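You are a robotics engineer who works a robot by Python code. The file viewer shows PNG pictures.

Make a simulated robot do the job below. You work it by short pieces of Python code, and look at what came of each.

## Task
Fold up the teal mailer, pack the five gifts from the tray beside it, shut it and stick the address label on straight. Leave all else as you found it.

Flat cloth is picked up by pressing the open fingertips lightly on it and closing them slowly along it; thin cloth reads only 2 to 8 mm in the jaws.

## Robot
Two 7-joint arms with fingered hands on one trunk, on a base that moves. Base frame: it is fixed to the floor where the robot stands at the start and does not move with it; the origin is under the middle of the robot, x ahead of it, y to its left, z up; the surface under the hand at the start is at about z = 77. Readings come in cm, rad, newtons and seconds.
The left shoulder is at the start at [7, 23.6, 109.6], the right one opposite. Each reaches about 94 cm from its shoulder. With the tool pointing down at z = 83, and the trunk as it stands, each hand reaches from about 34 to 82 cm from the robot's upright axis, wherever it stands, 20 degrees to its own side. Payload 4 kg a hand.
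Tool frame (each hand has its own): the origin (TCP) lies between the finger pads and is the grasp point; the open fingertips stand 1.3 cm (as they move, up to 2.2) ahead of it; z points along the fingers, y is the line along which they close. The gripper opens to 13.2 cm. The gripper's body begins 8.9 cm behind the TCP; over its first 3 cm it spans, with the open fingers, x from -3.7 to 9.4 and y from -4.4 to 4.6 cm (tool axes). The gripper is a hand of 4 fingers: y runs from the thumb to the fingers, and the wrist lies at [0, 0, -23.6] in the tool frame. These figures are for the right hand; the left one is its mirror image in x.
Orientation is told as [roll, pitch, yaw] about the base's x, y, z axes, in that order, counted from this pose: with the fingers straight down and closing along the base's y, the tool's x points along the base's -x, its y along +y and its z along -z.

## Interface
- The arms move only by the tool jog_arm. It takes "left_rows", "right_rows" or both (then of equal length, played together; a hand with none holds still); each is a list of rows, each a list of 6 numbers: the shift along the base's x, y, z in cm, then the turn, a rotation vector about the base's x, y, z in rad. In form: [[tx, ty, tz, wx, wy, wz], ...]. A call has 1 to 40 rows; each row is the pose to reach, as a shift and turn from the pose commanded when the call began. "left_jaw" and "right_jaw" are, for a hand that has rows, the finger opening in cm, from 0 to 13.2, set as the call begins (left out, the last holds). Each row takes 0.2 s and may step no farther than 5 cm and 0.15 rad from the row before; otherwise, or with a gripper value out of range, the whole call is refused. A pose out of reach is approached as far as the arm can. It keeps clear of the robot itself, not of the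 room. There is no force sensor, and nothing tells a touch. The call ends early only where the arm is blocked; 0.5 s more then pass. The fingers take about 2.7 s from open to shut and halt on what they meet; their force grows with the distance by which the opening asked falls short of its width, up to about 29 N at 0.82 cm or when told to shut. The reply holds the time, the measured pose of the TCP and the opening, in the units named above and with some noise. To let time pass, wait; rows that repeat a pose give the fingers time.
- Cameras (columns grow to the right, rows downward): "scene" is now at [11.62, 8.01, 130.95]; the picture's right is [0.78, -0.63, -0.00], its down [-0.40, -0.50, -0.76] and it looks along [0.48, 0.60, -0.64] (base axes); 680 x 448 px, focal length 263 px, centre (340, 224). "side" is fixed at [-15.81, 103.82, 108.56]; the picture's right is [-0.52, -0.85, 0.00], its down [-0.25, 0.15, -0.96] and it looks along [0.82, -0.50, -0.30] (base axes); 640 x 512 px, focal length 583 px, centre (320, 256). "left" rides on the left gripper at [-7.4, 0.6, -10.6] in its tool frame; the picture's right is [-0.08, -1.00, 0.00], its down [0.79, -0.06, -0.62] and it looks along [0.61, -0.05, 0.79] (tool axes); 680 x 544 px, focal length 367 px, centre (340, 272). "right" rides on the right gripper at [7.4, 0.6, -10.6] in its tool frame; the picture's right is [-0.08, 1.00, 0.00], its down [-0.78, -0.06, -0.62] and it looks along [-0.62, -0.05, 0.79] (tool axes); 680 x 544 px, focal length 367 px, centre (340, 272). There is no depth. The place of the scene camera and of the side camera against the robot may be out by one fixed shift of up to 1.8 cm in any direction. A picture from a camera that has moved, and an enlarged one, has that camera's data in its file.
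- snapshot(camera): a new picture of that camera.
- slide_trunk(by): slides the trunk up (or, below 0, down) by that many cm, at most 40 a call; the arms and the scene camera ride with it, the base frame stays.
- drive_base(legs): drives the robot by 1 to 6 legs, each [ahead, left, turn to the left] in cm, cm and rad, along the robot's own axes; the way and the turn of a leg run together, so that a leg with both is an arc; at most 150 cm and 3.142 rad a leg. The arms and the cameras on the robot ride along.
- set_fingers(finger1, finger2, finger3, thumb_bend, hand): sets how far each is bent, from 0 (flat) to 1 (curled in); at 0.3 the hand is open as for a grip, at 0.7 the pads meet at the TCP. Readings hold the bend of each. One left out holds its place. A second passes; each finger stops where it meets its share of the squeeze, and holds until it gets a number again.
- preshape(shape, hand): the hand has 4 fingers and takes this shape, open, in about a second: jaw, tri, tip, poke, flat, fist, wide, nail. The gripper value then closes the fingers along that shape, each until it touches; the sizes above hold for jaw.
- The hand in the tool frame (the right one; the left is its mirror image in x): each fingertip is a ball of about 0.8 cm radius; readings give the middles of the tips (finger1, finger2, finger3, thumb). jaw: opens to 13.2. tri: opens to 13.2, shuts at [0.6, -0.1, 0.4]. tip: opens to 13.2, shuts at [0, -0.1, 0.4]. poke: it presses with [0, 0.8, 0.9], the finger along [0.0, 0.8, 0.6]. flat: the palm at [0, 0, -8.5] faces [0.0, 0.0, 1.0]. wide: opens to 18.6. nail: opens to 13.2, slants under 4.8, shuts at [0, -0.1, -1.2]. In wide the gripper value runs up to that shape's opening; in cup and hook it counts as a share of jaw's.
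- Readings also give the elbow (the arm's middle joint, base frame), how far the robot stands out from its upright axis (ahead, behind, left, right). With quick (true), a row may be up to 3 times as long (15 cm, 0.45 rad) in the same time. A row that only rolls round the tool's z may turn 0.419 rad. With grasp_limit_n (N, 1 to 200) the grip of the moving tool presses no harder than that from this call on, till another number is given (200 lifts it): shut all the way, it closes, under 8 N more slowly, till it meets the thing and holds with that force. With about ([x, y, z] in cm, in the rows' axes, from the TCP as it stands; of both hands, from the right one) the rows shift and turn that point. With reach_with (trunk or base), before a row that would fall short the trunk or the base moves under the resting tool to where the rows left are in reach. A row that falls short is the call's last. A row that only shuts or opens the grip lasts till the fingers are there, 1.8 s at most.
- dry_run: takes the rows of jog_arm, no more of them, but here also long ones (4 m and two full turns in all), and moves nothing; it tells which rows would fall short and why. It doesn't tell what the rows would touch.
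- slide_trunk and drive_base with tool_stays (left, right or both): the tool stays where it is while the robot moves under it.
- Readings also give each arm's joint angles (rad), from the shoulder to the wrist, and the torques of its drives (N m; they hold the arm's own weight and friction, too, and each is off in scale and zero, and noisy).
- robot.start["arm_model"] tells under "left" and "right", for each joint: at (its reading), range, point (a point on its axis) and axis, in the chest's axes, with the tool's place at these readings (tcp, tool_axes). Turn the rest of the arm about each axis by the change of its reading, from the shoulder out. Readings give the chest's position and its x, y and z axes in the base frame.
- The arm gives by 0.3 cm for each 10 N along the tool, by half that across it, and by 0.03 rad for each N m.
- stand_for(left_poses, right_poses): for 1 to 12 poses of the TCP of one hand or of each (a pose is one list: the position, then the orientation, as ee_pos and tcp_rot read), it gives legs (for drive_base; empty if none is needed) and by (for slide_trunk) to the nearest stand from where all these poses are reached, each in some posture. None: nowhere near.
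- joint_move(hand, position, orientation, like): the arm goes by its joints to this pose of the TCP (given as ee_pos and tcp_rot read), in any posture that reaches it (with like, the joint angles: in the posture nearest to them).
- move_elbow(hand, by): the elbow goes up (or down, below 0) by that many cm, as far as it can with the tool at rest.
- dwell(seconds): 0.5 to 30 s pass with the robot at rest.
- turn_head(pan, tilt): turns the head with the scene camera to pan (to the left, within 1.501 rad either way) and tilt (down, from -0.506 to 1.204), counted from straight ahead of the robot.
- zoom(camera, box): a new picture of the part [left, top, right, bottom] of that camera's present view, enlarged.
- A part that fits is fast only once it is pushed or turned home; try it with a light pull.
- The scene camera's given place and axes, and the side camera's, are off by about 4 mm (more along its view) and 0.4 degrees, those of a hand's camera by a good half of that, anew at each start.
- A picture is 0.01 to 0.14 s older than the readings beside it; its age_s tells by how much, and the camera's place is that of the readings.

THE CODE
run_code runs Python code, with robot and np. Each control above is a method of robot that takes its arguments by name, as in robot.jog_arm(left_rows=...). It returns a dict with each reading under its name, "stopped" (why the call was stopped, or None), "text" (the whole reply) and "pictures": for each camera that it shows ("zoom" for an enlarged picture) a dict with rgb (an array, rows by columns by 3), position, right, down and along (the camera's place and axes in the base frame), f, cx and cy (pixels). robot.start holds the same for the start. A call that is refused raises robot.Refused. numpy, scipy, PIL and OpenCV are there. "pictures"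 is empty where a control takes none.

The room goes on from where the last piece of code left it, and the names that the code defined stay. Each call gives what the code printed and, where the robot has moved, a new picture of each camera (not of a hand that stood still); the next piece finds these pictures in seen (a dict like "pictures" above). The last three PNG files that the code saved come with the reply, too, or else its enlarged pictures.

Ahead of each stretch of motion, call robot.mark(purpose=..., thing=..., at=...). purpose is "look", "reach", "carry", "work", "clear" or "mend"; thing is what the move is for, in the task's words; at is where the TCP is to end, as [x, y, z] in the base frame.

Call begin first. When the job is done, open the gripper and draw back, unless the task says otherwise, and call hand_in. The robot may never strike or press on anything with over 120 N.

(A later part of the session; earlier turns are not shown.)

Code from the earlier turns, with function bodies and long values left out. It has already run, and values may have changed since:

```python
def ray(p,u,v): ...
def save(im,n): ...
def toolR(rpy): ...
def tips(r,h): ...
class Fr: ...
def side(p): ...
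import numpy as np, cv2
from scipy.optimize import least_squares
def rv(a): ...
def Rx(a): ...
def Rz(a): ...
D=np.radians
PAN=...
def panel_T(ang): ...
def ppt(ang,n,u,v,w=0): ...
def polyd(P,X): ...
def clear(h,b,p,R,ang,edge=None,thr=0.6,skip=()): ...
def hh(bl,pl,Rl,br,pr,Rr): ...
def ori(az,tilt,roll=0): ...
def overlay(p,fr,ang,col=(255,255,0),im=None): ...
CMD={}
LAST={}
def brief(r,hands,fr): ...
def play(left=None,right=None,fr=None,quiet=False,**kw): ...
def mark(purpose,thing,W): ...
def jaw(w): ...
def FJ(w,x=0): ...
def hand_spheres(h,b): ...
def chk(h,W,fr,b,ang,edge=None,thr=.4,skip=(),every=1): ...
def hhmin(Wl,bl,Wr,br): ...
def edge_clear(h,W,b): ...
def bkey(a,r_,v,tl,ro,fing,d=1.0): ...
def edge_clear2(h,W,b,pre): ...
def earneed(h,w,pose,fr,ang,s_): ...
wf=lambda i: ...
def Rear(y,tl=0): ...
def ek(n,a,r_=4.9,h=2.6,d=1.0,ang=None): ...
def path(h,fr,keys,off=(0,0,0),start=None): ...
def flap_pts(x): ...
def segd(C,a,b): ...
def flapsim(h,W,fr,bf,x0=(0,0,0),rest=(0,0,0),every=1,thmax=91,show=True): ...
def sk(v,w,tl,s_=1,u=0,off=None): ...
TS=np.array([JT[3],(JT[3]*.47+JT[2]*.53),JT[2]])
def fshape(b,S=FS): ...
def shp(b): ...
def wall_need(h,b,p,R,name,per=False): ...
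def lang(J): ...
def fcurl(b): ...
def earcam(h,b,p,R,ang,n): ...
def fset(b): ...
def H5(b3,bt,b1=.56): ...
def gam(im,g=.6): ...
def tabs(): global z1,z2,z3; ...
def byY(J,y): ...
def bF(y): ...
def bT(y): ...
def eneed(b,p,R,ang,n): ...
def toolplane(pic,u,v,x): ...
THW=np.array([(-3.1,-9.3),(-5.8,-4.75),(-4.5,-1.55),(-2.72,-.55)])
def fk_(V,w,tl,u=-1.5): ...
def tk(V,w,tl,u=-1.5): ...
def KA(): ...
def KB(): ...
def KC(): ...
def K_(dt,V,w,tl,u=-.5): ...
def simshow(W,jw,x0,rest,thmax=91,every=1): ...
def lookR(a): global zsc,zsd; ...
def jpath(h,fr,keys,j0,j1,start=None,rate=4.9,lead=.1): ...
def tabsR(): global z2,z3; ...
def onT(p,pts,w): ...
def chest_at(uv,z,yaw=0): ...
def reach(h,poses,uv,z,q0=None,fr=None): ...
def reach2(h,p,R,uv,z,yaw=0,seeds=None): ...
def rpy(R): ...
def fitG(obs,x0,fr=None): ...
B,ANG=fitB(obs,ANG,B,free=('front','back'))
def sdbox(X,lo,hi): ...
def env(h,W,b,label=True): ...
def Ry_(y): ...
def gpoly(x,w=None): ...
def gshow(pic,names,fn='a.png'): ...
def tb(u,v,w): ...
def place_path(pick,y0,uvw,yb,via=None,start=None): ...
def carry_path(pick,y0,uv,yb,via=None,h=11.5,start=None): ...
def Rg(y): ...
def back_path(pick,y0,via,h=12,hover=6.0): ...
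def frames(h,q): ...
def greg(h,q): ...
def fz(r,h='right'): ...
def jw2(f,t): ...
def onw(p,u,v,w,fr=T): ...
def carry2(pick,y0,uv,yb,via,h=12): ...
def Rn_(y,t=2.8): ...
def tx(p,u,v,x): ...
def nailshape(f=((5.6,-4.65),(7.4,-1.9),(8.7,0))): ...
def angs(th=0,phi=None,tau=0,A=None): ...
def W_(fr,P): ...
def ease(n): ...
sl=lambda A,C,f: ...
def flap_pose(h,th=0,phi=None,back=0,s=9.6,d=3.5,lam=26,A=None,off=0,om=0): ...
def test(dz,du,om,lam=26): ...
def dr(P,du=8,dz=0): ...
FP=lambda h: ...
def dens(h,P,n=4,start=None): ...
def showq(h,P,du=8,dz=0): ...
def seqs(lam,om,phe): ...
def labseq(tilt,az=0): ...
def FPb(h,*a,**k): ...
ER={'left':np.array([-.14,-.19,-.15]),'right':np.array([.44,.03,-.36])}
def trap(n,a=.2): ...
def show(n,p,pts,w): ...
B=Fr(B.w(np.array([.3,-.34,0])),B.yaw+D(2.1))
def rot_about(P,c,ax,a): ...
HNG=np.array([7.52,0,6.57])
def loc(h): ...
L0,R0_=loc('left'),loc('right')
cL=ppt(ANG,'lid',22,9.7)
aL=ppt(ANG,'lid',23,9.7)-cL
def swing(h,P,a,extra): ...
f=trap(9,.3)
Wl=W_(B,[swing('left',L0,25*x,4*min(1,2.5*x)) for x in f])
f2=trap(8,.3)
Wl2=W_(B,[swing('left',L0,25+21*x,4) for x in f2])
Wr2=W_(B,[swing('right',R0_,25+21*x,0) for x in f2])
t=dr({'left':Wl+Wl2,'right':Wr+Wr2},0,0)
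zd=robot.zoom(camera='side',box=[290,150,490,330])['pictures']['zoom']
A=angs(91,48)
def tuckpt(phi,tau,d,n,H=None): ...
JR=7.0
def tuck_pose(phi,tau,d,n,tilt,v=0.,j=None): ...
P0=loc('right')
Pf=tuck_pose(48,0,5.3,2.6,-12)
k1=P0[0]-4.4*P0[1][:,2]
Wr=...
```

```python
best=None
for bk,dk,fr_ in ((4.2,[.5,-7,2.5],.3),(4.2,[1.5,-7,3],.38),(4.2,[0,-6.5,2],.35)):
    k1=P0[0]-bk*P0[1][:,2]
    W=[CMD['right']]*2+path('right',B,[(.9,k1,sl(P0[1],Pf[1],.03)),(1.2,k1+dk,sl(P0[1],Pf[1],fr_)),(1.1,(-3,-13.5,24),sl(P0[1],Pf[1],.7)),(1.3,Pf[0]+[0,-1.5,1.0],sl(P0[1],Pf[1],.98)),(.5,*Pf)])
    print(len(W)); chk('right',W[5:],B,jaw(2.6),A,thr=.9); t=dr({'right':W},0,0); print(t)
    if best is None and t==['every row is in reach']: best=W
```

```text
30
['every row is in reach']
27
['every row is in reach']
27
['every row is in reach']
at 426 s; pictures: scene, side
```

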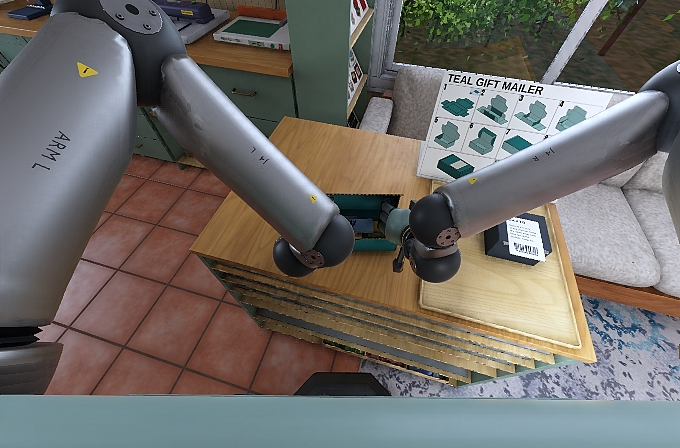

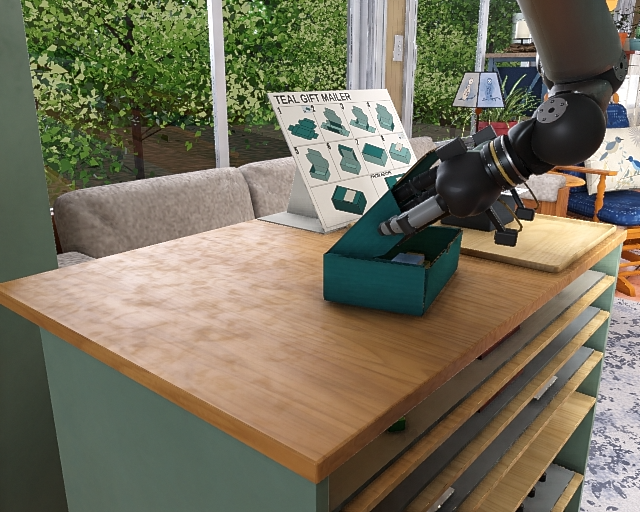

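```python
mark('reach','tuck flap of the mailer lid',W)
r=play(right=W,fr=B,right_jaw=2.6)
pr=robot.snapshot(camera='right')['pictures']['right']; pl=robot.snapshot(camera='left')['pictures']['left']
save(np.hstack([overlay(pl,B,A,im=gam(pl['rgb'])),overlay(pr,B,A,im=gam(pr['rgb']))]),'b.png')
zd=robot.zoom(camera='side',box=[290,110,510,330])['pictures']['zoom']; save(gam(zd['rgb']),'a.png')
```

```text
clock 433.3
right tcp [ 1.57 -0.   21.49] err [ 0.37 -0.   -0.32] rot err [-0.11  0.2  -0.05] w 2.67 [0.62, 0.62, 0.62, 0.62]
   tips [[-0.6, -2.3, 21.49], [-0.57, -0.06, 21.5], [-0.57, 2.33, 21.47], [3.76, 0.03, 20.59]] 
   q [2.119, -0.021, -2.3, 1.243, -1.115, 0.948, -0.393] tq [19.93, 4.04, 3.37, -6.97, -0.4, 0.42, 0.09]
at 433 s; pictures: scene, right, side, b.png, a.png
```

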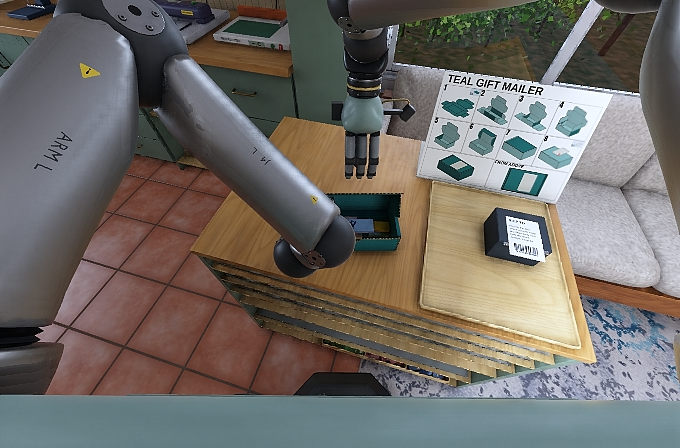

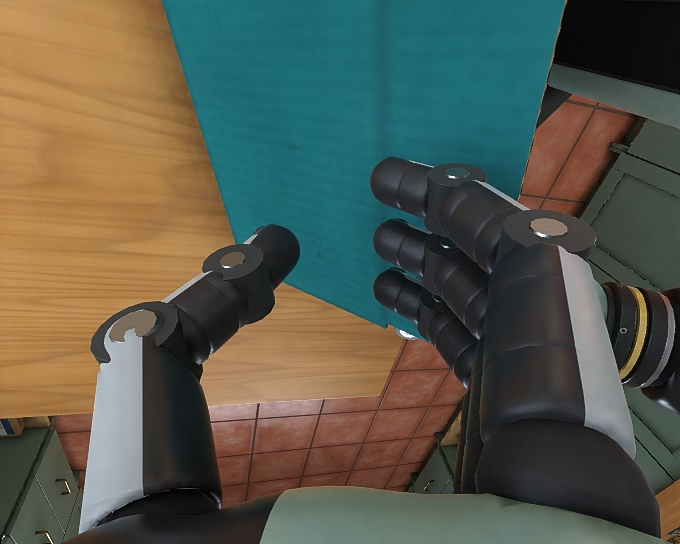

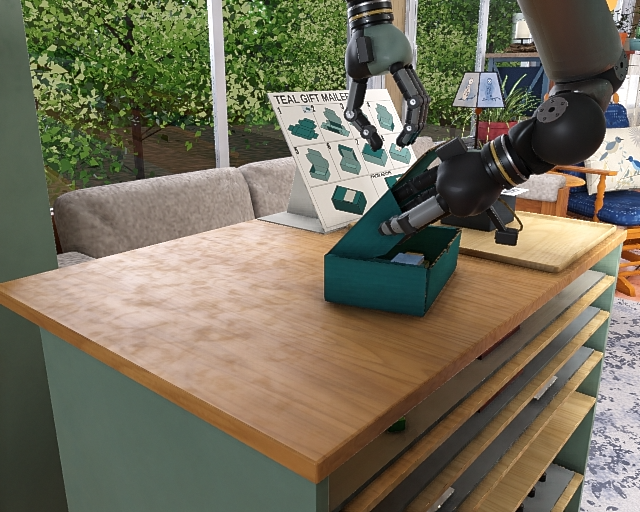

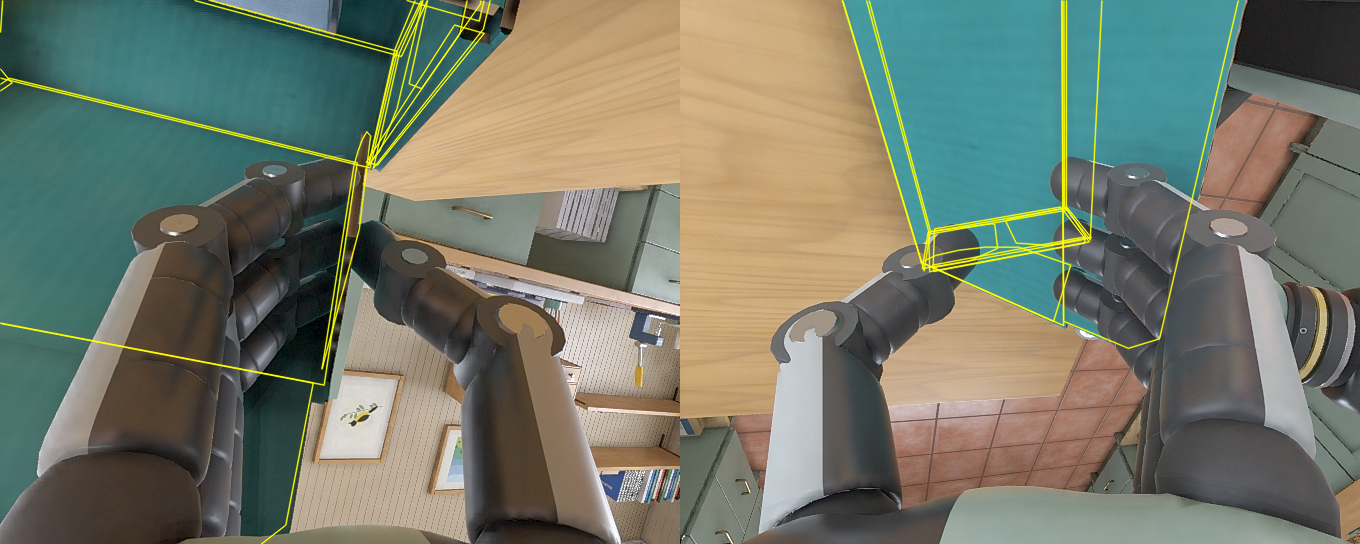

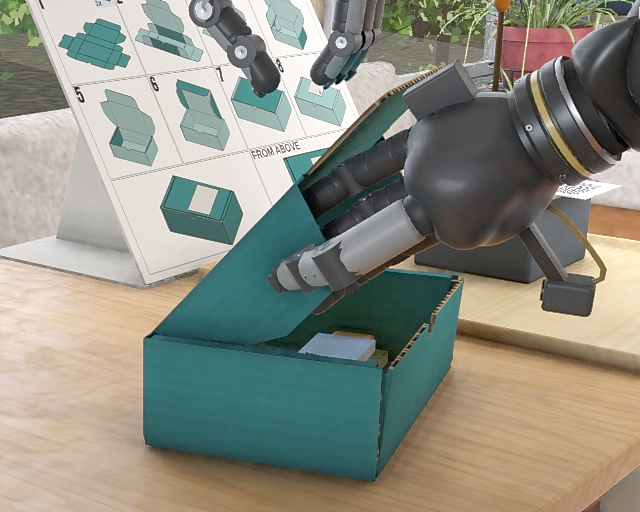

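```python
def fitL(obs,ang,fr0,free=('lid','tuck'),quiet=False):
    "obs: (pic,u,v,panel,P) point or (pic,u,v,panel,P,Q) line"
    def f(x):
        fr=Fr([x[0],x[1],77.0],x[2]);a=dict(ang);a.update({n:x[3+i] for i,n in enumerate(free)});o=[];PT=panel_T(a)
        for ob in obs:
            p,u,v,n=ob[:4]; oo,d=ray(p,u,v); Rp,t=PT[n]; X=fr.w(Rp@np.array(ob[4],float)+t); wt=1 if np.linalg.norm(oo-X)<42 else .45
            if len(ob)==5: o+=list(np.cross(X-oo,d)*wt)
            else:
                m=np.cross(d,fr.w(Rp@np.array(ob[5],float)+t)-X); o+=[(X-oo)@m/np.linalg.norm(m)*wt,0,0]
        return np.array(o+list(.03*(x[:2]-fr0.o[:2]))+[.3*(x[2]-fr0.yaw)])
    s=least_squares(f,np.r_[fr0.o[:2],fr0.yaw,[ang.get(n,0) for n in free]])
    a=dict(ang);a.update({n:round(float(s.x[3+i]),1) for i,n in enumerate(free)}); fr=Fr([s.x[0],s.x[1],77.0],s.x[2])
    print('shift',fr0.l(fr.o).round(2),round(np.degrees(fr.yaw-fr0.yaw),2),'phi',round(180-a['back']-a['lid'],1),{n:a[n] for n in free},'res',np.linalg.norm(s.fun[:-3].reshape(-1,3),axis=1).round(2))
    return fr,a
HL=('lid',(13.35,-9,-.15),(13.35,9,-.15)); CR=('lid',(26.75,-9,-.15),(26.75,9,-.15)); TP=('tuck',(32.5,-7,-.15),(32.5,7,-.15)); TPi=('tuck',(32.5,-7,.15),(32.5,7,.15)); LE=('lid',(14,9.8,-.1),(26,9.8,-.1))
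sd_=side(zd)
obs=[(pr,163,0)+HL,(pr,232,237)+HL,(pr,379,0)+CR,(pr,384,150)+CR,(pr,566,0)+TP,(pr,520,190)+TP,(pr,285,285)+LE,(pr,375,323)+LE,
 (sd_,160,331)+LE,(sd_,292,187)+LE,(sd_,145,443,'base',(6.9,10.95,-.15)),(sd_,376,479,'base',(-7.0,10.95,-.15)),(sd_,302,177,'lid',(26.75,9.7,-.1)),(sd_,395,88)+TP,(sd_,445,66)+TP]
B1,A1=fitL(obs,A,B); B2,A2=fitL(obs[:8],A,B,free=('lid',))
save(overlay(sd_,B1,A1,im=gam(zd['rgb'])),'a.png')
```

```text
shift [-0.21 -0.07  0.  ] -0.04 phi 48.1 {'lid': 47.4, 'tuck': 1.0} res [0.08 0.08 0.14 0.02 0.06 0.07 0.12 0.04 0.24 0.08 0.14 0.17 0.11 0.05 0.  ]
shift [-0.2  -0.02  0.  ] -0.18 phi 48.0 {'lid': 47.5} res [0.07 0.05 0.16 0.02 0.07 0.09 0.08 0.08]
at 433 s; pictures: a.png
```

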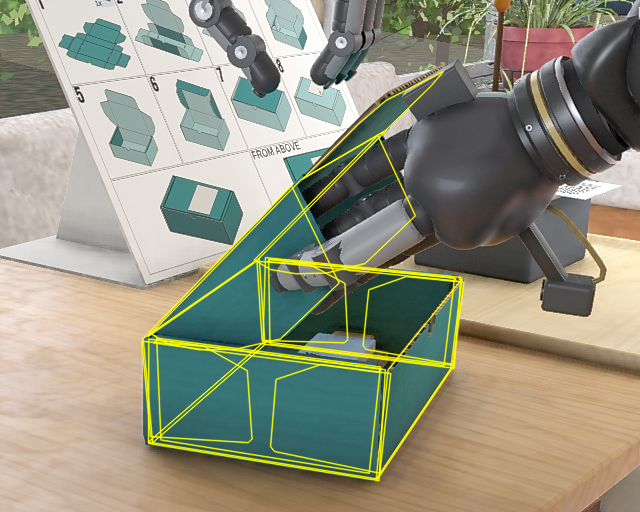

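```python
B=B1; A=A1
ER['right']=np.array([.37,0,-.33])
def TPb(*a,**k):
    p,R=tuck_pose(*a,**k); return p-ER['right'],R
W=path('right',B,[(1.2,*TPb(48,1,5.3,1.4,-12))])
r=play(right=W,fr=B,right_jaw=JR,grasp_limit_n=200)
def backstop(yw,tilt,j,vc=1.2,low=.7,gap=0.):
    R=Rx(D(-tilt))@Rz(D(-yw))@ori(-90,0,0); S,N=hand_spheres('left',jaw(j)); X=S[:,:3]@R.T
    p=np.array([15.,5,low-(X[:,2]-S[:,3]).min()]); Rp,t=panel_T(A)['back']
    for _ in range(8):
        d=polyd(PAN['back'][3],(X+p-t)@Rp)-S[:,3]-.15; i=d.argmin(); p[0]-=d[i]-gap; p[1]=vc-X[i,1]
    return p,R,N[i],(X[i]+p).round(1)
for yw,tilt,j in ((35,20,2.6),(35,30,2.6),(50,25,2.6),(65,25,2.6),(35,20,7)):
    p,R,n,c=backstop(yw,tilt,j); print(yw,tilt,j,p.round(1),R[:,2].round(2),n,c,clear('left',jaw(j),p,R,A,thr=1.5,skip=('base','back','eBL','eBR')),[hh(jaw(j),p,R,jaw(7),*tuck_pose(*x)) for x in ((48,0,5.3,1,-12),(45,60,5.3,1,10))])
zd=robot.zoom(camera='side',box=[380,110,470,182])['pictures']['zoom']; save(gam(zd['rgb']),'a.png')
```

```text
clock 435.0
right tcp [ 0.11 -0.14 21.05] err [ 0.26 -0.14 -0.24] rot err [ 0.    0.09 -0.06] w 6.9 [0.49, 0.49, 0.49, 0.49]
   tips [[-4.1, -2.42, 21.36], [-4.11, -0.11, 21.47], [-4.02, 2.14, 21.5], [4.34, -0.13, 19.71]] 
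   q [2.14, 0.021, -2.278, 1.346, -1.075, 0.906, -0.319] tq [19.25, 3.72, 3.87, -6.92, -0.48, 0.43, 0.08]
35 20 2.6 [12.7  1.7  2.5] [ 0.   -0.34 -0.94] f1m [8.6 1.2 6.6] {'lid': ('f1m', -0.0), 'dL': ('cam', 0.27), 'table': ('thT', 0.7)} [('wrist', 'thm', 5.8), ('palm', 'thT', 7.4)]
35 30 2.6 [12.7  1.   2.7] [ 0.   -0.5  -0.87] f1m [8.6 1.2 6.9] {'lid': ('cam', -0.53), 'dL': ('cam', -0.53), 'table': ('thT', 0.7)} [('palm', 'thT', 7.0), ('palm', 'thT', 8.2)]
50 25 2.6 [13.4  0.1  2.4] [ 0.   -0.42 -0.91] f1m [8.7 1.2 7.1] {'lid': ('f1m', 0.0), 'dL': ('cam', 0.77), 'table': ('thT', 0.7)} [('wrist', 'thm', 6.4), ('palm', 'thT', 8.1)]
65 25 2.6 [13.6 -1.1  2.5] [ 0.   -0.42 -0.91] f1m [8.8 1.2 6.6] {'lid': ('f1m', -0.0), 'table': ('f1T', 0.7)} [('wrist', 'thm', 5.6), ('palm', 'thT', 8.1)]
35 20 7 [13.4  3.   3.1] [ 0.   -0.34 -0.94] f1d [8.7 1.2 5.6] {'lid': ('f1m', 0.07), 'dL': ('cam', 1.29), 'table': ('thT', 0.7)} [('palm', 'thT', 6.9), ('palm', 'thT', 8.5)]
at 435 s; pictures: scene, right, side, a.png
```

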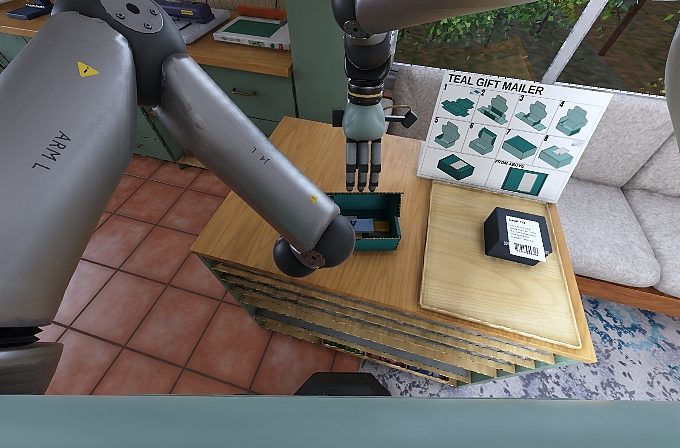

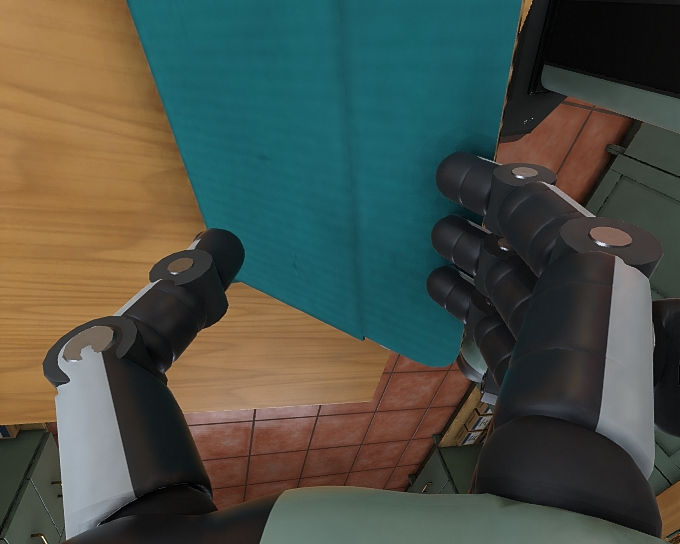

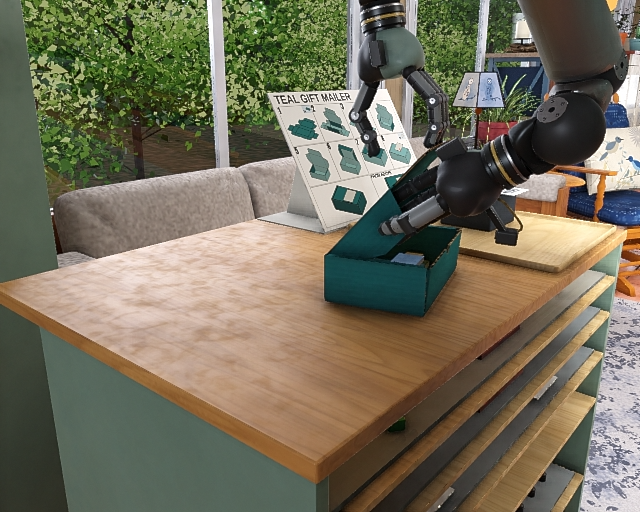

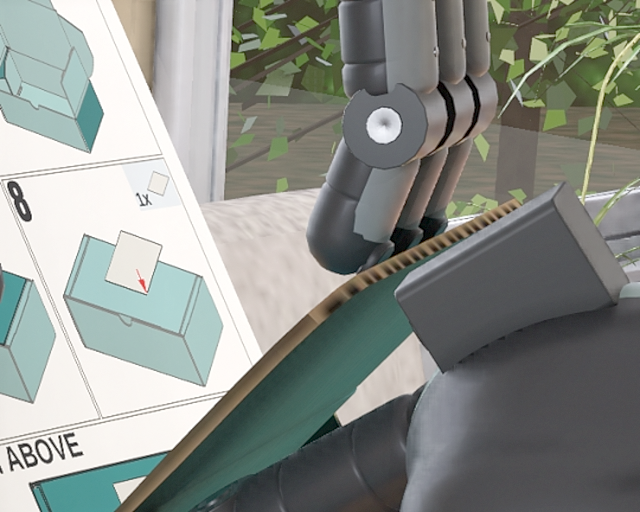

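```python
pB,RB,n,c=backstop(62,27,2.6,vc=1.6,low=.8); print(pB,n,c,clear('left',jaw(2.6),pB,RB,A,thr=1.5,skip=('base','back','eBL','eBR')))
L0=loc('left'); good=[]
for bk,dk,fr_ in ((4.2,[0,6.5,2],.3),(4.2,[.5,7,2.5],.35),(4.0,[1.5,7,2.5],.4)):
    k1=L0[0]-bk*L0[1][:,2]
    W=[CMD['left']]*2+path('left',B,[(.9,k1,sl(L0[1],RB,.03)),(1.1,k1+dk,sl(L0[1],RB,fr_)),(1.1,(7,17.5,14),sl(L0[1],RB,.75)),(1.1,(15,8,7),RB),(1.0,pB+[1.2,0,.3],RB)])
    print(len(W)); chk('left',W[5:],B,jaw(2.6),A,thr=.9); t=dr({'left':W},0,0); print(t,hhmin(W,jaw(2.6),[CMD['right']],jaw(7)),edge_clear('left',W,jaw(2.6)))
    if t==['every row is in reach']: good.append(W)
```

```text
[13.62 -0.59  2.53] f1m [8.8 1.6 6.7] {'lid': ('f1m', -0.0), 'table': ('f1T', 0.8)}
28
left 0 {'lid': ('f3T', 0.6), 'tuck': ('f3T', 0.59)}
left 1 {'tuck': ('f3T', 0.73)}
left 2 {'tuck': ('f3T', 0.74)}
left 3 {'tuck': ('f3d', 0.67)}
['every row is in reach'] ((3.3, 'f3T', 'f3m'), 4) (1.1, 'f1T', 27)
28
left 0 {'lid': ('f3T', 0.62), 'tuck': ('f3T', 0.6)}
left 1 {'tuck': ('f3T', 0.7)}
left 2 {'tuck': ('f3T', 0.59)}
left 3 {'tuck': ('f3d', 0.43)}
['every row is in reach'] ((3.4, 'f3T', 'f3m'), 4) (1.1, 'f1T', 27)
28
left 0 {'lid': ('f3T', 0.58), 'tuck': ('f3T', 0.58)}
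left 1 {'lid': ('f3T', 0.78), 'tuck': ('f3T', 0.61)}
left 2 {'lid': ('f3T', 0.87), 'tuck': ('f3T', 0.39)}
left 3 {'tuck': ('f3d', 0.05)}
left 4 {'tuck': ('f3d', 0.82)}
['every row is in reach'] ((3.4, 'f3T', 'f3m'), 4) (1.1, 'f1T', 27)
at 435 s; pictures: scene, side
```

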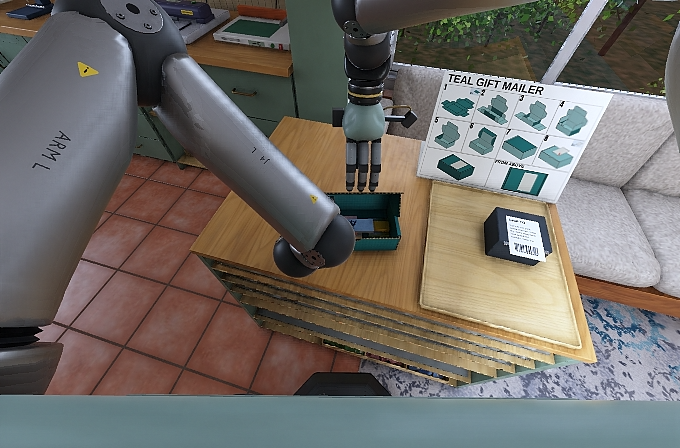

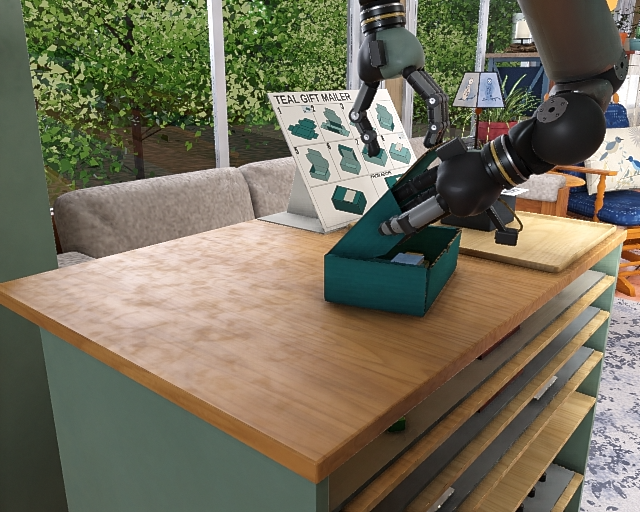

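```python
W=good[0]; ANG0=dict(ANG); ANG=dict(A); e=env('left',W[4:],jaw(2.6)); print(e)
if min(v[0] for k,v in e.items() if k not in('dL',))>.25:
    mark('reach','mailer, to back it',W)
    r=play(left=W,fr=B,left_jaw=2.6)
    pr=robot.snapshot(camera='right')['pictures']['right']; pl=robot.snapshot(camera='left')['pictures']['left']
    save(np.hstack([overlay(pl,B,A,im=gam(pl['rgb'])),overlay(pr,B,A,im=gam(pr['rgb']))]),'b.png')
    zd=robot.zoom(camera='side',box=[250,110,510,330])['pictures']['zoom']; save(gam(zd['rgb']),'a.png')
```

```text
{'lid': (0.29, 'f3T', 0), 'tuck': (0.35, 'f3d', 0), 'dL': (1.06, 'f3T', 0), 'back': (1.23, 'f1m', 23)}
clock 442.1
left tcp [14.74 -0.88  2.76] err [-0.08 -0.29 -0.07] rot err [-0.13 -0.19  0.03] w 2.66 [0.62, 0.62, 0.62, 0.62]
   tips [[11.79, -0.11, 1.83], [12.95, -2.03, 2.79], [13.95, -3.74, 3.71], [16.74, -0.06, 2.0]] 
   q [1.566, 0.0, -2.208, 0.745, -0.642, 0.689, 0.047] tq [23.69, -0.09, 6.91, -1.48, 0.87, 0.24, -0.1]
at 442 s; pictures: scene, left, side, b.png, a.png
```

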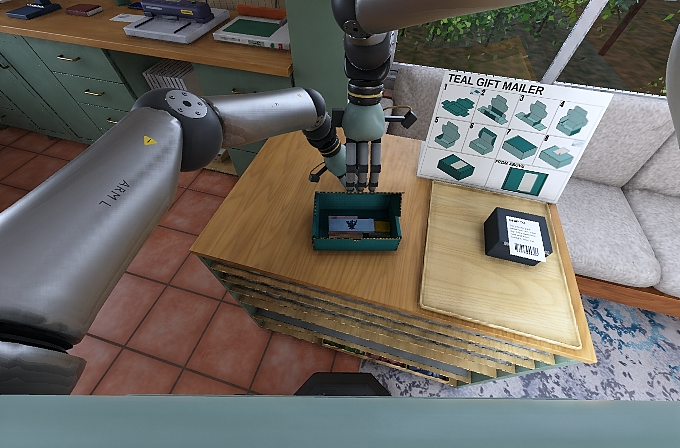

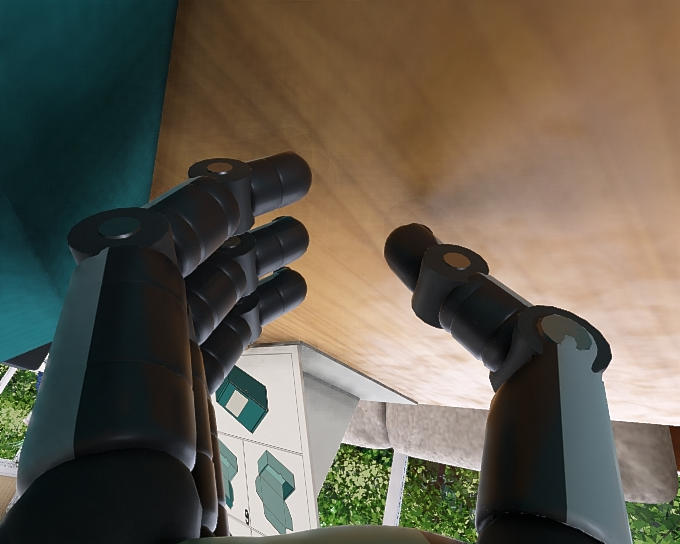

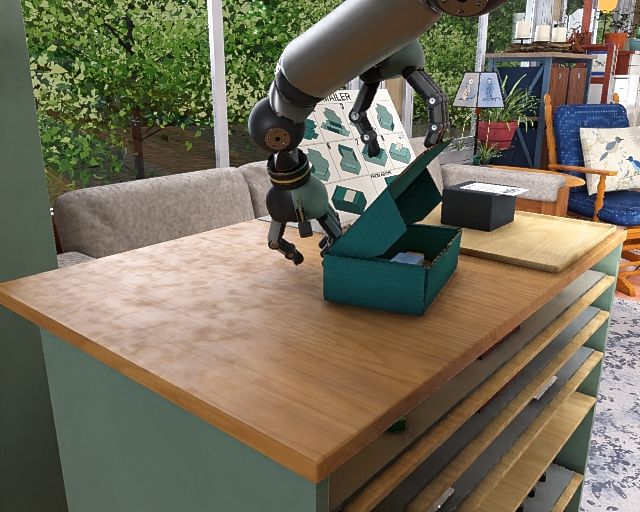

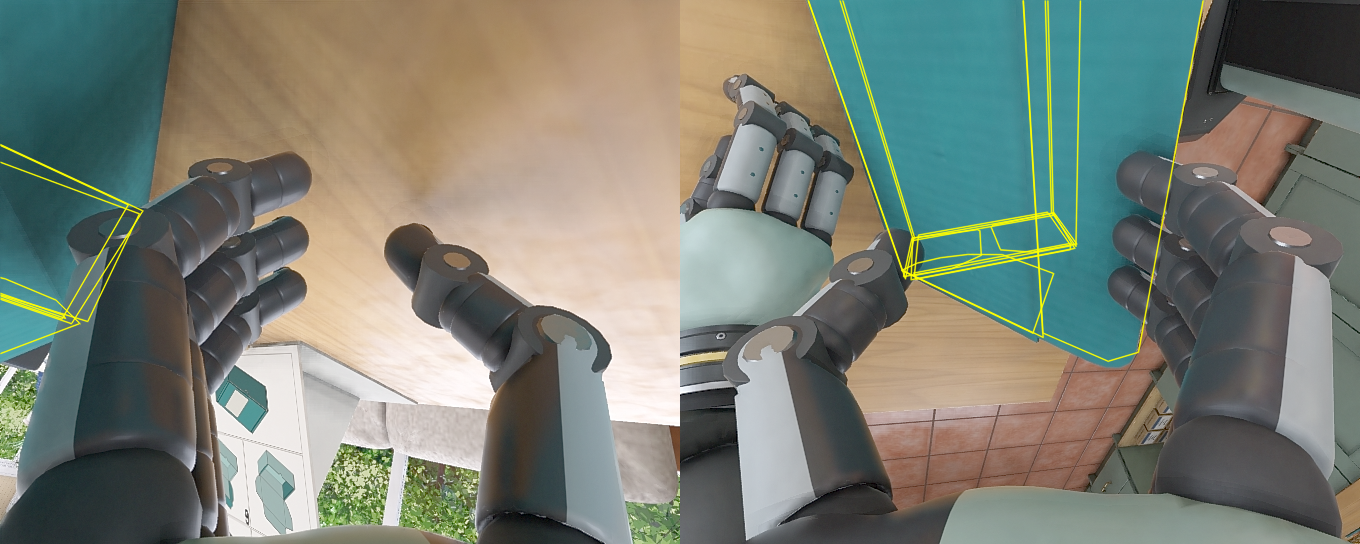

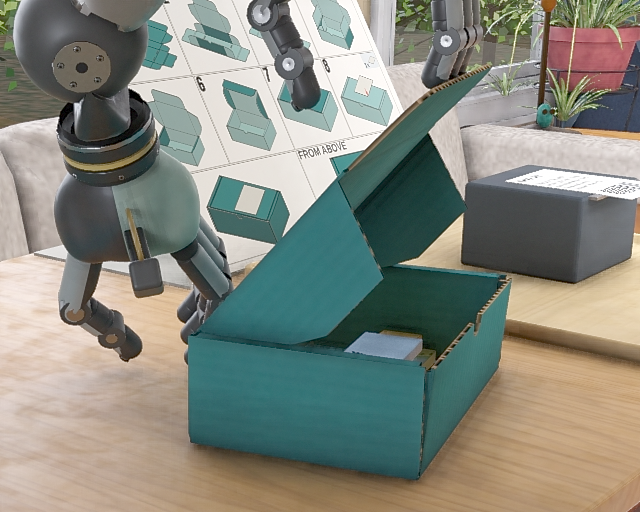

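```python
ER['right']=np.array([.3,-.1,-.28]); ER['left']=np.array([-.08,-.29,-.07])
f=trap(10,.3)
Wr=W_(B,[TPb(48,1+34*x,5.3+.05*x,1.4-.42*min(1,3*x),-12+8*x) for x in f])
Wl=path('left',B,[(.9,pB-ER['left'],RB)])
robot.mark(purpose='work',thing='tuck flap of the mailer lid',at=[float(v) for v in Wr[-1][0]])
r=play(left=Wl,right=Wr,fr=B)
pr=robot.snapshot(camera='right')['pictures']['right']
save(overlay(pr,B,angs(91,48,35),im=gam(pr['rgb'])),'b.png')
zd=robot.zoom(camera='side',box=[300,130,500,290])['pictures']['zoom']; save(gam(zd['rgb']),'a.png'); save(overlay(side(zd),B,angs(91,48,35),im=gam(zd['rgb'])),'c.png')
```

```text
clock 444.2
left tcp [13.52 -0.48  2.3 ] err [-0.18 -0.18 -0.3 ] rot err [-0.13 -0.19  0.03] w 2.66 [0.62, 0.62, 0.62, 0.62]
   tips [[10.57, 0.3, 1.37], [11.73, -1.62, 2.33], [12.73, -3.34, 3.25], [15.52, 0.34, 1.54]] 
   q [1.578, 0.052, -2.176, 0.848, -0.648, 0.627, 0.051] tq [23.59, -0.04, 7.61, -1.05, 0.76, 0.25, -0.03]
right tcp [-2.17 -0.02 18.7 ] err [ 0.29 -0.12 -0.47] rot err [-0.06  0.3   0.05] w 6.96 [0.49, 0.49, 0.49, 0.49]
   tips [[-6.49, -2.31, 18.53], [-6.51, -0.12, 18.54], [-6.46, 2.27, 18.54], [2.2, -0.01, 17.94]] 
   q [2.142, 0.14, -2.169, 1.616, -1.028, 0.614, -0.136] tq [17.38, 2.68, 5.33, -5.5, -0.28, 0.4, 0.12]
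at 444 s; pictures: scene, right, left, side, b.png, a.png, c.png
```

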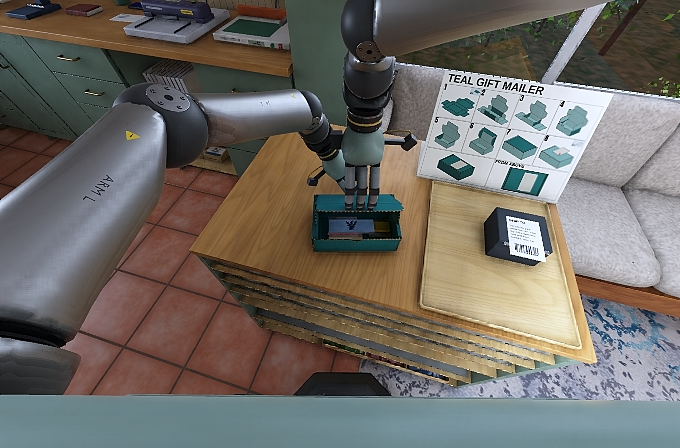

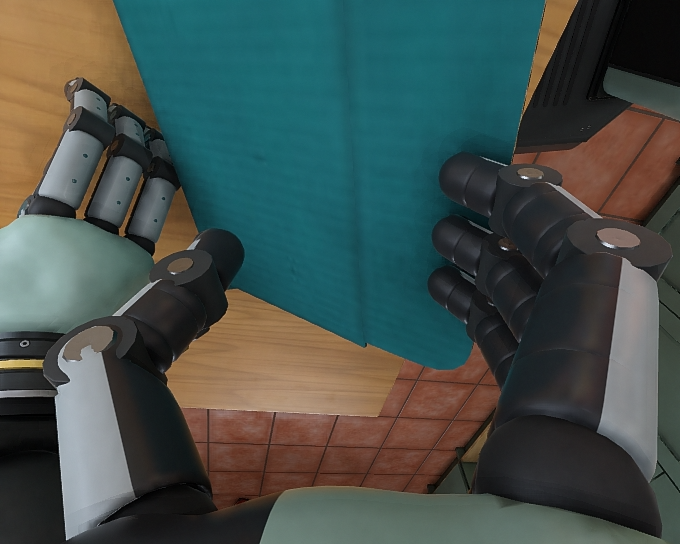

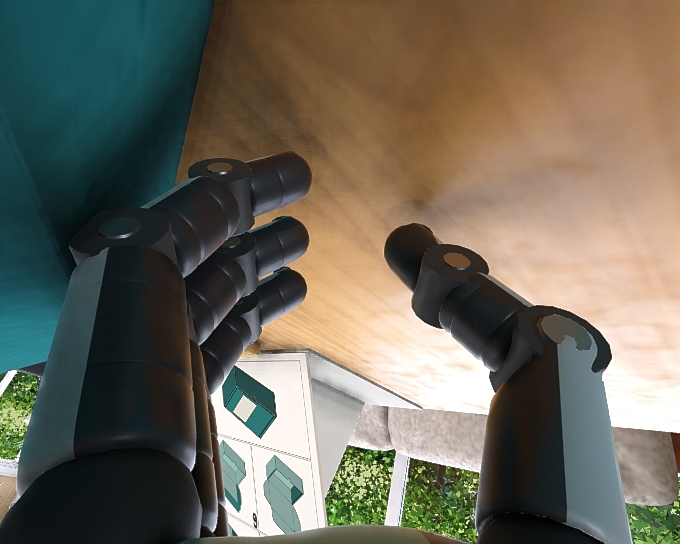

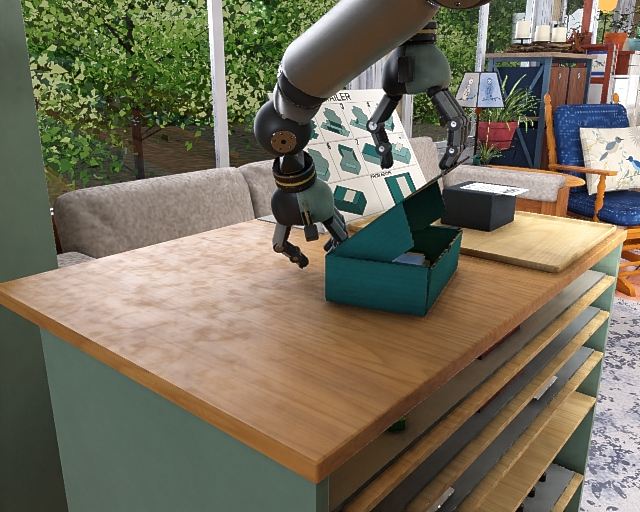

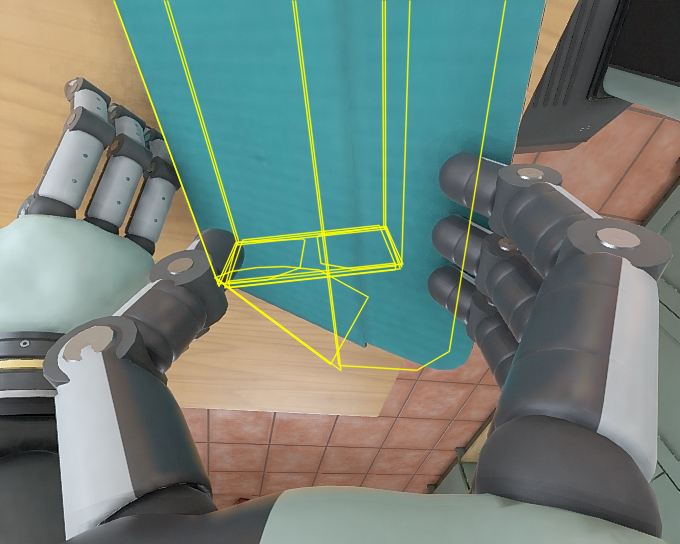

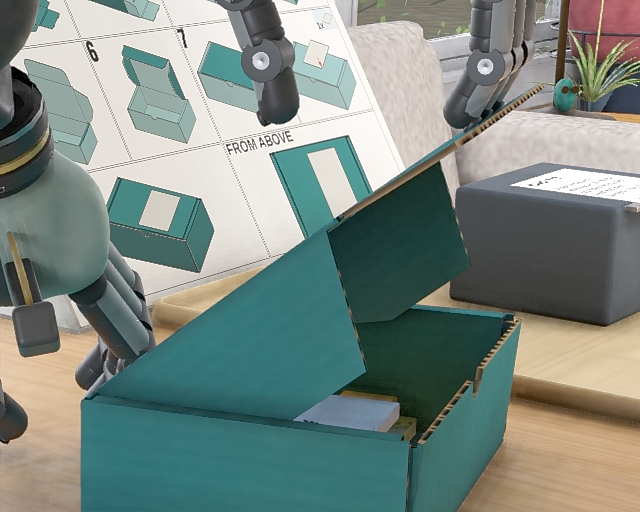

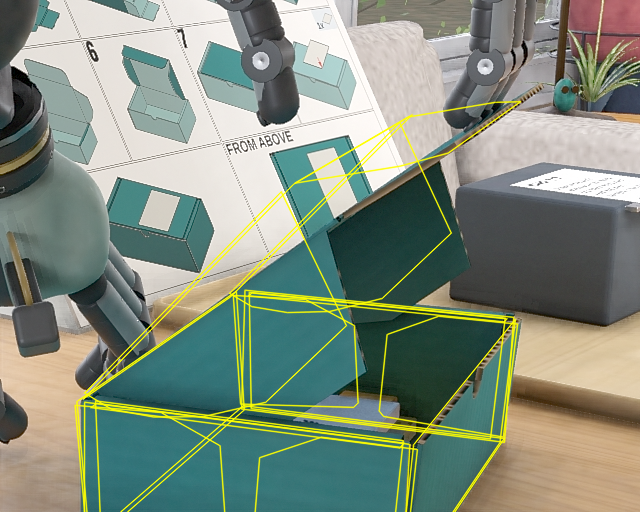

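```python
sd_=side(zd)
obs=[(pr,113,0)+HL,(pr,197,225)+HL,(pr,338,0)+CR,(pr,351,190)+CR,(pr,546,0)+TP,(pr,512,160)+TP,(pr,240,288)+LE,(pr,355,341)+LE,(pr,366,346,'lid',(26.75,9.7,-.1)),
 (sd_,110,385)+LE,(sd_,310,240)+LE,(sd_,334,221,'lid',(26.75,9.7,-.1)),(sd_,470,130)+TP,(sd_,540,85)+TP]
B1,A1=fitL(obs,angs(91,38,3),B); B2,A2=fitL(obs[:9],angs(91,38,3),B)
save(overlay(sd_,B1,A1,im=gam(zd['rgb'])),'a.png')
print([B1.l(t).round(2) for t in tips(r,'right')])
z=robot.zoom(camera='side',box=[425,140,485,188])['pictures']['zoom']; save(gam(z['rgb']),'b.png')
```

```text
shift [-0.28 -0.36  0.  ] 0.73 phi 39.6 {'lid': 55.9, 'tuck': 5.9} res [0.06 0.02 0.06 0.12 0.07 0.03 0.03 0.05 0.01 0.08 0.09 0.08 0.07 0.04]
shift [-0.28 -0.42  0.  ] 0.78 phi 39.9 {'lid': 55.6, 'tuck': 13.0} res [0.06 0.03 0.02 0.08 0.04 0.   0.05 0.06 0.04]
[array([-6.24, -1.87, 18.53]), array([-6.23,  0.32, 18.54]), array([-6.15,  2.71, 18.54]), array([ 2.48,  0.32, 17.94])]
at 444 s; pictures: a.png, b.png
```

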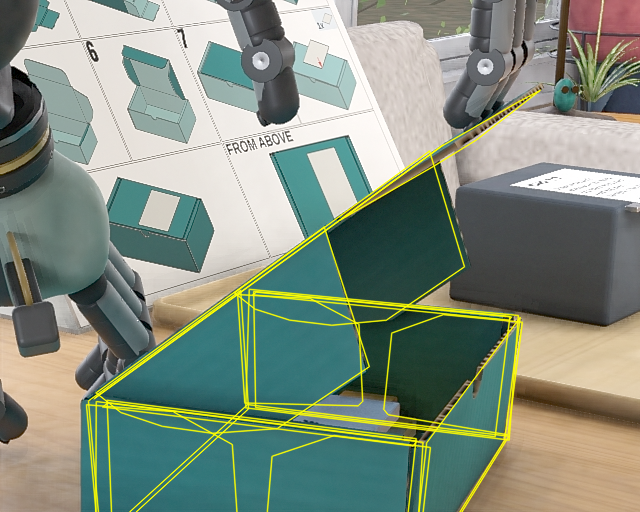

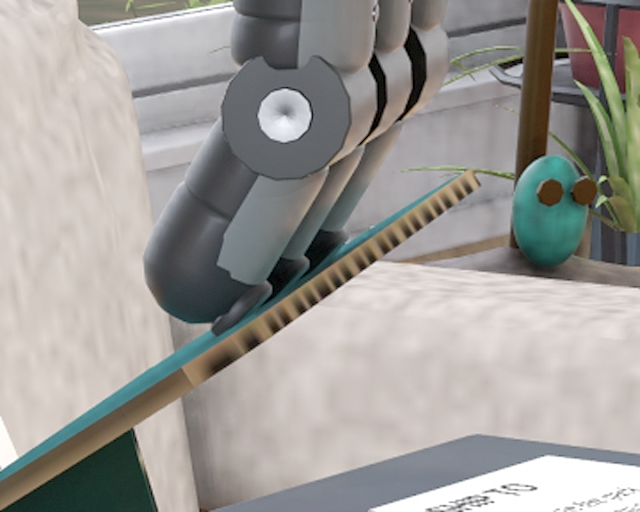

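```python
B=B1; A=A1
WF=np.array([(3,-9.3),(6.85,-5.72),(8.98,-3.17),(10.25,-1.15)]); WT=np.array([(-3.1,-9.3),(-6.6,-5.2),(-8.9,-3.0),(-10.4,-1.3)])
print(np.round(TS,2).tolist() if 'TS' in globals() else '', THW if 'THW' in globals() else '')
WS_=[WF,WF,WF,WT]
dv=(WF[3]-WF[2])/np.linalg.norm(WF[3]-WF[2]); CP=np.r_[0,WF[3]-1.2*dv+(.84+.05)*np.array([-dv[1],dv[0]])]; print(CP,np.degrees(np.arctan2(dv[0],dv[1])))
def tilt_of(t): return np.interp(t,[0,45,75,100,123],[-14,-1,7,16,31])
def pad_pose(phi,tau,d=5.75,v=0.,tilt=None,yaw=0):
    q=tuckpt(phi,tau,d,0.1); R=Rz(D(yaw))@ori(0,tilt_of(tau) if tilt is None else tilt,180); return np.array([q[0],v,q[1]])-R@CP,R
pl_=(B.l(np.array(r['left_ee_pos'])),B.R.T@toolR(r['left_tcp_rot'])); print(pl_[0],clear('left',jaw(2.6),*pl_,A,thr=1))
S,N=hand_spheres('left',jaw(2.6)); print([(n,(pl_[0]+pl_[1]@s[:3]).round(1)) for s,n in zip(S,N) if n=='f1m'][:1])
for v in (0.3,-1):
  for t in (0,20,45,75,100,123):
    p,R=pad_pose(39.6,t,v=v); print(v,t,p.round(1),hh(jaw(2.6),*pl_,WS_,p,R),clear('right',WS_,p,R,angs(91,39.6,t),thr=.8))
```

```text
[[[-3.1, -9.3], [-7.1, -5.9], [-9.2, -3.5], [-10.12, -1.5]], [[-3.1, -9.3], [-6.54, -5.3], [-8.18, -2.6], [-8.78, -0.5]], [[-3.1, -9.3], [-6.05, -4.77], [-7.27, -1.8], [-7.6, 0.38]]] [[-3.1  -9.3 ]
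 [-5.8  -4.75]
 [-4.5  -1.55]
 [-2.72 -0.55]]
[ 0.    8.86 -1.69] 32.15810371582783
[13.8  -0.29  2.3 ] {'back': ('f1m', 0.18), 'lid': ('f1m', 0.18), 'table': ('f1T', 0.56)}
[('f1m', array([9. , 2. , 6.5]))]
0.3 0 [ 1.   0.3 15.1] ('palm', 'thT', -0.7) {'tuck': ('f1d', -0.03)}
0.3 20 [ 0.3  0.3 14.2] ('palm', 'thT', -0.3) {'tuck': ('f1d', -0.01)}
0.3 45 [ 0.3  0.3 12.8] ('palm', 'thT', -0.3) {'tuck': ('f1d', 0.02)}
0.3 75 [ 1.4  0.3 11.3] ('palm', 'thT', -0.8) {'tuck': ('f1d', 0.06)}
0.3 100 [ 3.2  0.3 11. ] ('palm', 'thd', -0.1) {'lid': ('f1p', 0.45), 'tuck': ('f1d', -0.06)}
0.3 123 [ 4.9  0.3 12.5] ('palm', 'thT', 2.1) {'lid': ('f1p', -0.31), 'tuck': ('f2p', -0.37)}
-1 0 [ 1.  -1.  15.1] ('palm', 'thT', 0.4) {'tuck': ('f1d', -0.03)}
-1 20 [ 0.3 -1.  14.2] ('palm', 'thT', 0.7) {'tuck': ('f1d', -0.01)}
-1 45 [ 0.3 -1.  12.8] ('palm', 'thT', 0.7) {'tuck': ('f1d', 0.02)}
-1 75 [ 1.4 -1.  11.3] ('palm', 'thT', 0.4) {'tuck': ('f1d', 0.06)}
-1 100 [ 3.2 -1.  11. ] ('palm', 'thT', 0.9) {'lid': ('f1p', 0.45), 'tuck': ('f1d', -0.06)}
-1 123 [ 4.9 -1.  12.5] ('palm', 'thT', 2.9) {'lid': ('f1p', -0.31), 'tuck': ('f2p', -0.37)}
at 444 s; pictures: none, as the robot has not moved
```

```python
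ER['right']=np.array([.3,-.1,-.4]); VR=-2.3
P0=loc('right')
W=path('right',B,[(.8,P0[0]+[.6,-1.4,1.5],ori(0,-8,180))])
robot.mark(purpose='mend',thing='tuck flap of the mailer lid',at=[float(v) for v in B.w(pad_pose(39.6,0,v=VR)[0])])
r=play(right=W,fr=B)
r=robot.preshape(shape='wide',hand='right'); LAST['r']=r; brief(r,['right'],B); print(r['right_fingertips'])
pr=robot.snapshot(camera='right')['pictures']['right']
save(overlay(pr,B,angs(91,39.6,2),im=gam(pr['rgb'])),'b.png')
zd=robot.zoom(camera='side',box=[300,110,520,290])['pictures']['zoom']; save(gam(zd['rgb']),'a.png')
```

```text
clock 445.3
right tcp [-1.1  -0.88 20.22] err [ 0.47  0.03 -0.45] rot err [ 0.11 -0.21 -0.11] w 6.96 [0.49, 0.49, 0.49, 0.49]
   tips [[-5.56, -3.18, 20.24], [-5.45, -0.96, 20.32], [-5.39, 1.43, 20.33], [3.21, -0.88, 19.2]] 
   q [2.155, 0.133, -2.204, 1.539, -1.056, 0.728, -0.23] tq [18.87, 1.92, 4.56, -6.55, -0.51, 0.48, 0.03]
right tcp [-1.12 -0.88 20.21] err [ 0.46  0.03 -0.46] rot err [ 0.11 -0.32 -0.11] w 15.03 [0.06, 0.03, 0.04, 0.33]
   tips [[-10.78, -3.31, 22.55], [-10.96, -0.85, 22.75], [-10.88, 1.43, 22.61], [8.59, -0.86, 20.06]] 
   q [2.157, 0.133, -2.204, 1.539, -1.056, 0.726, -0.23] tq [18.43, 3.22, 4.75, -6.48, -0.34, 0.43, 0.06]
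[[2.44, 9.88, -1.03], [-0.02, 10.09, -1.2], [-2.3, 10.0, -1.07], [-0.04, -9.64, -1.15]]
at 446 s; pictures: scene, right, side, b.png, a.png
```

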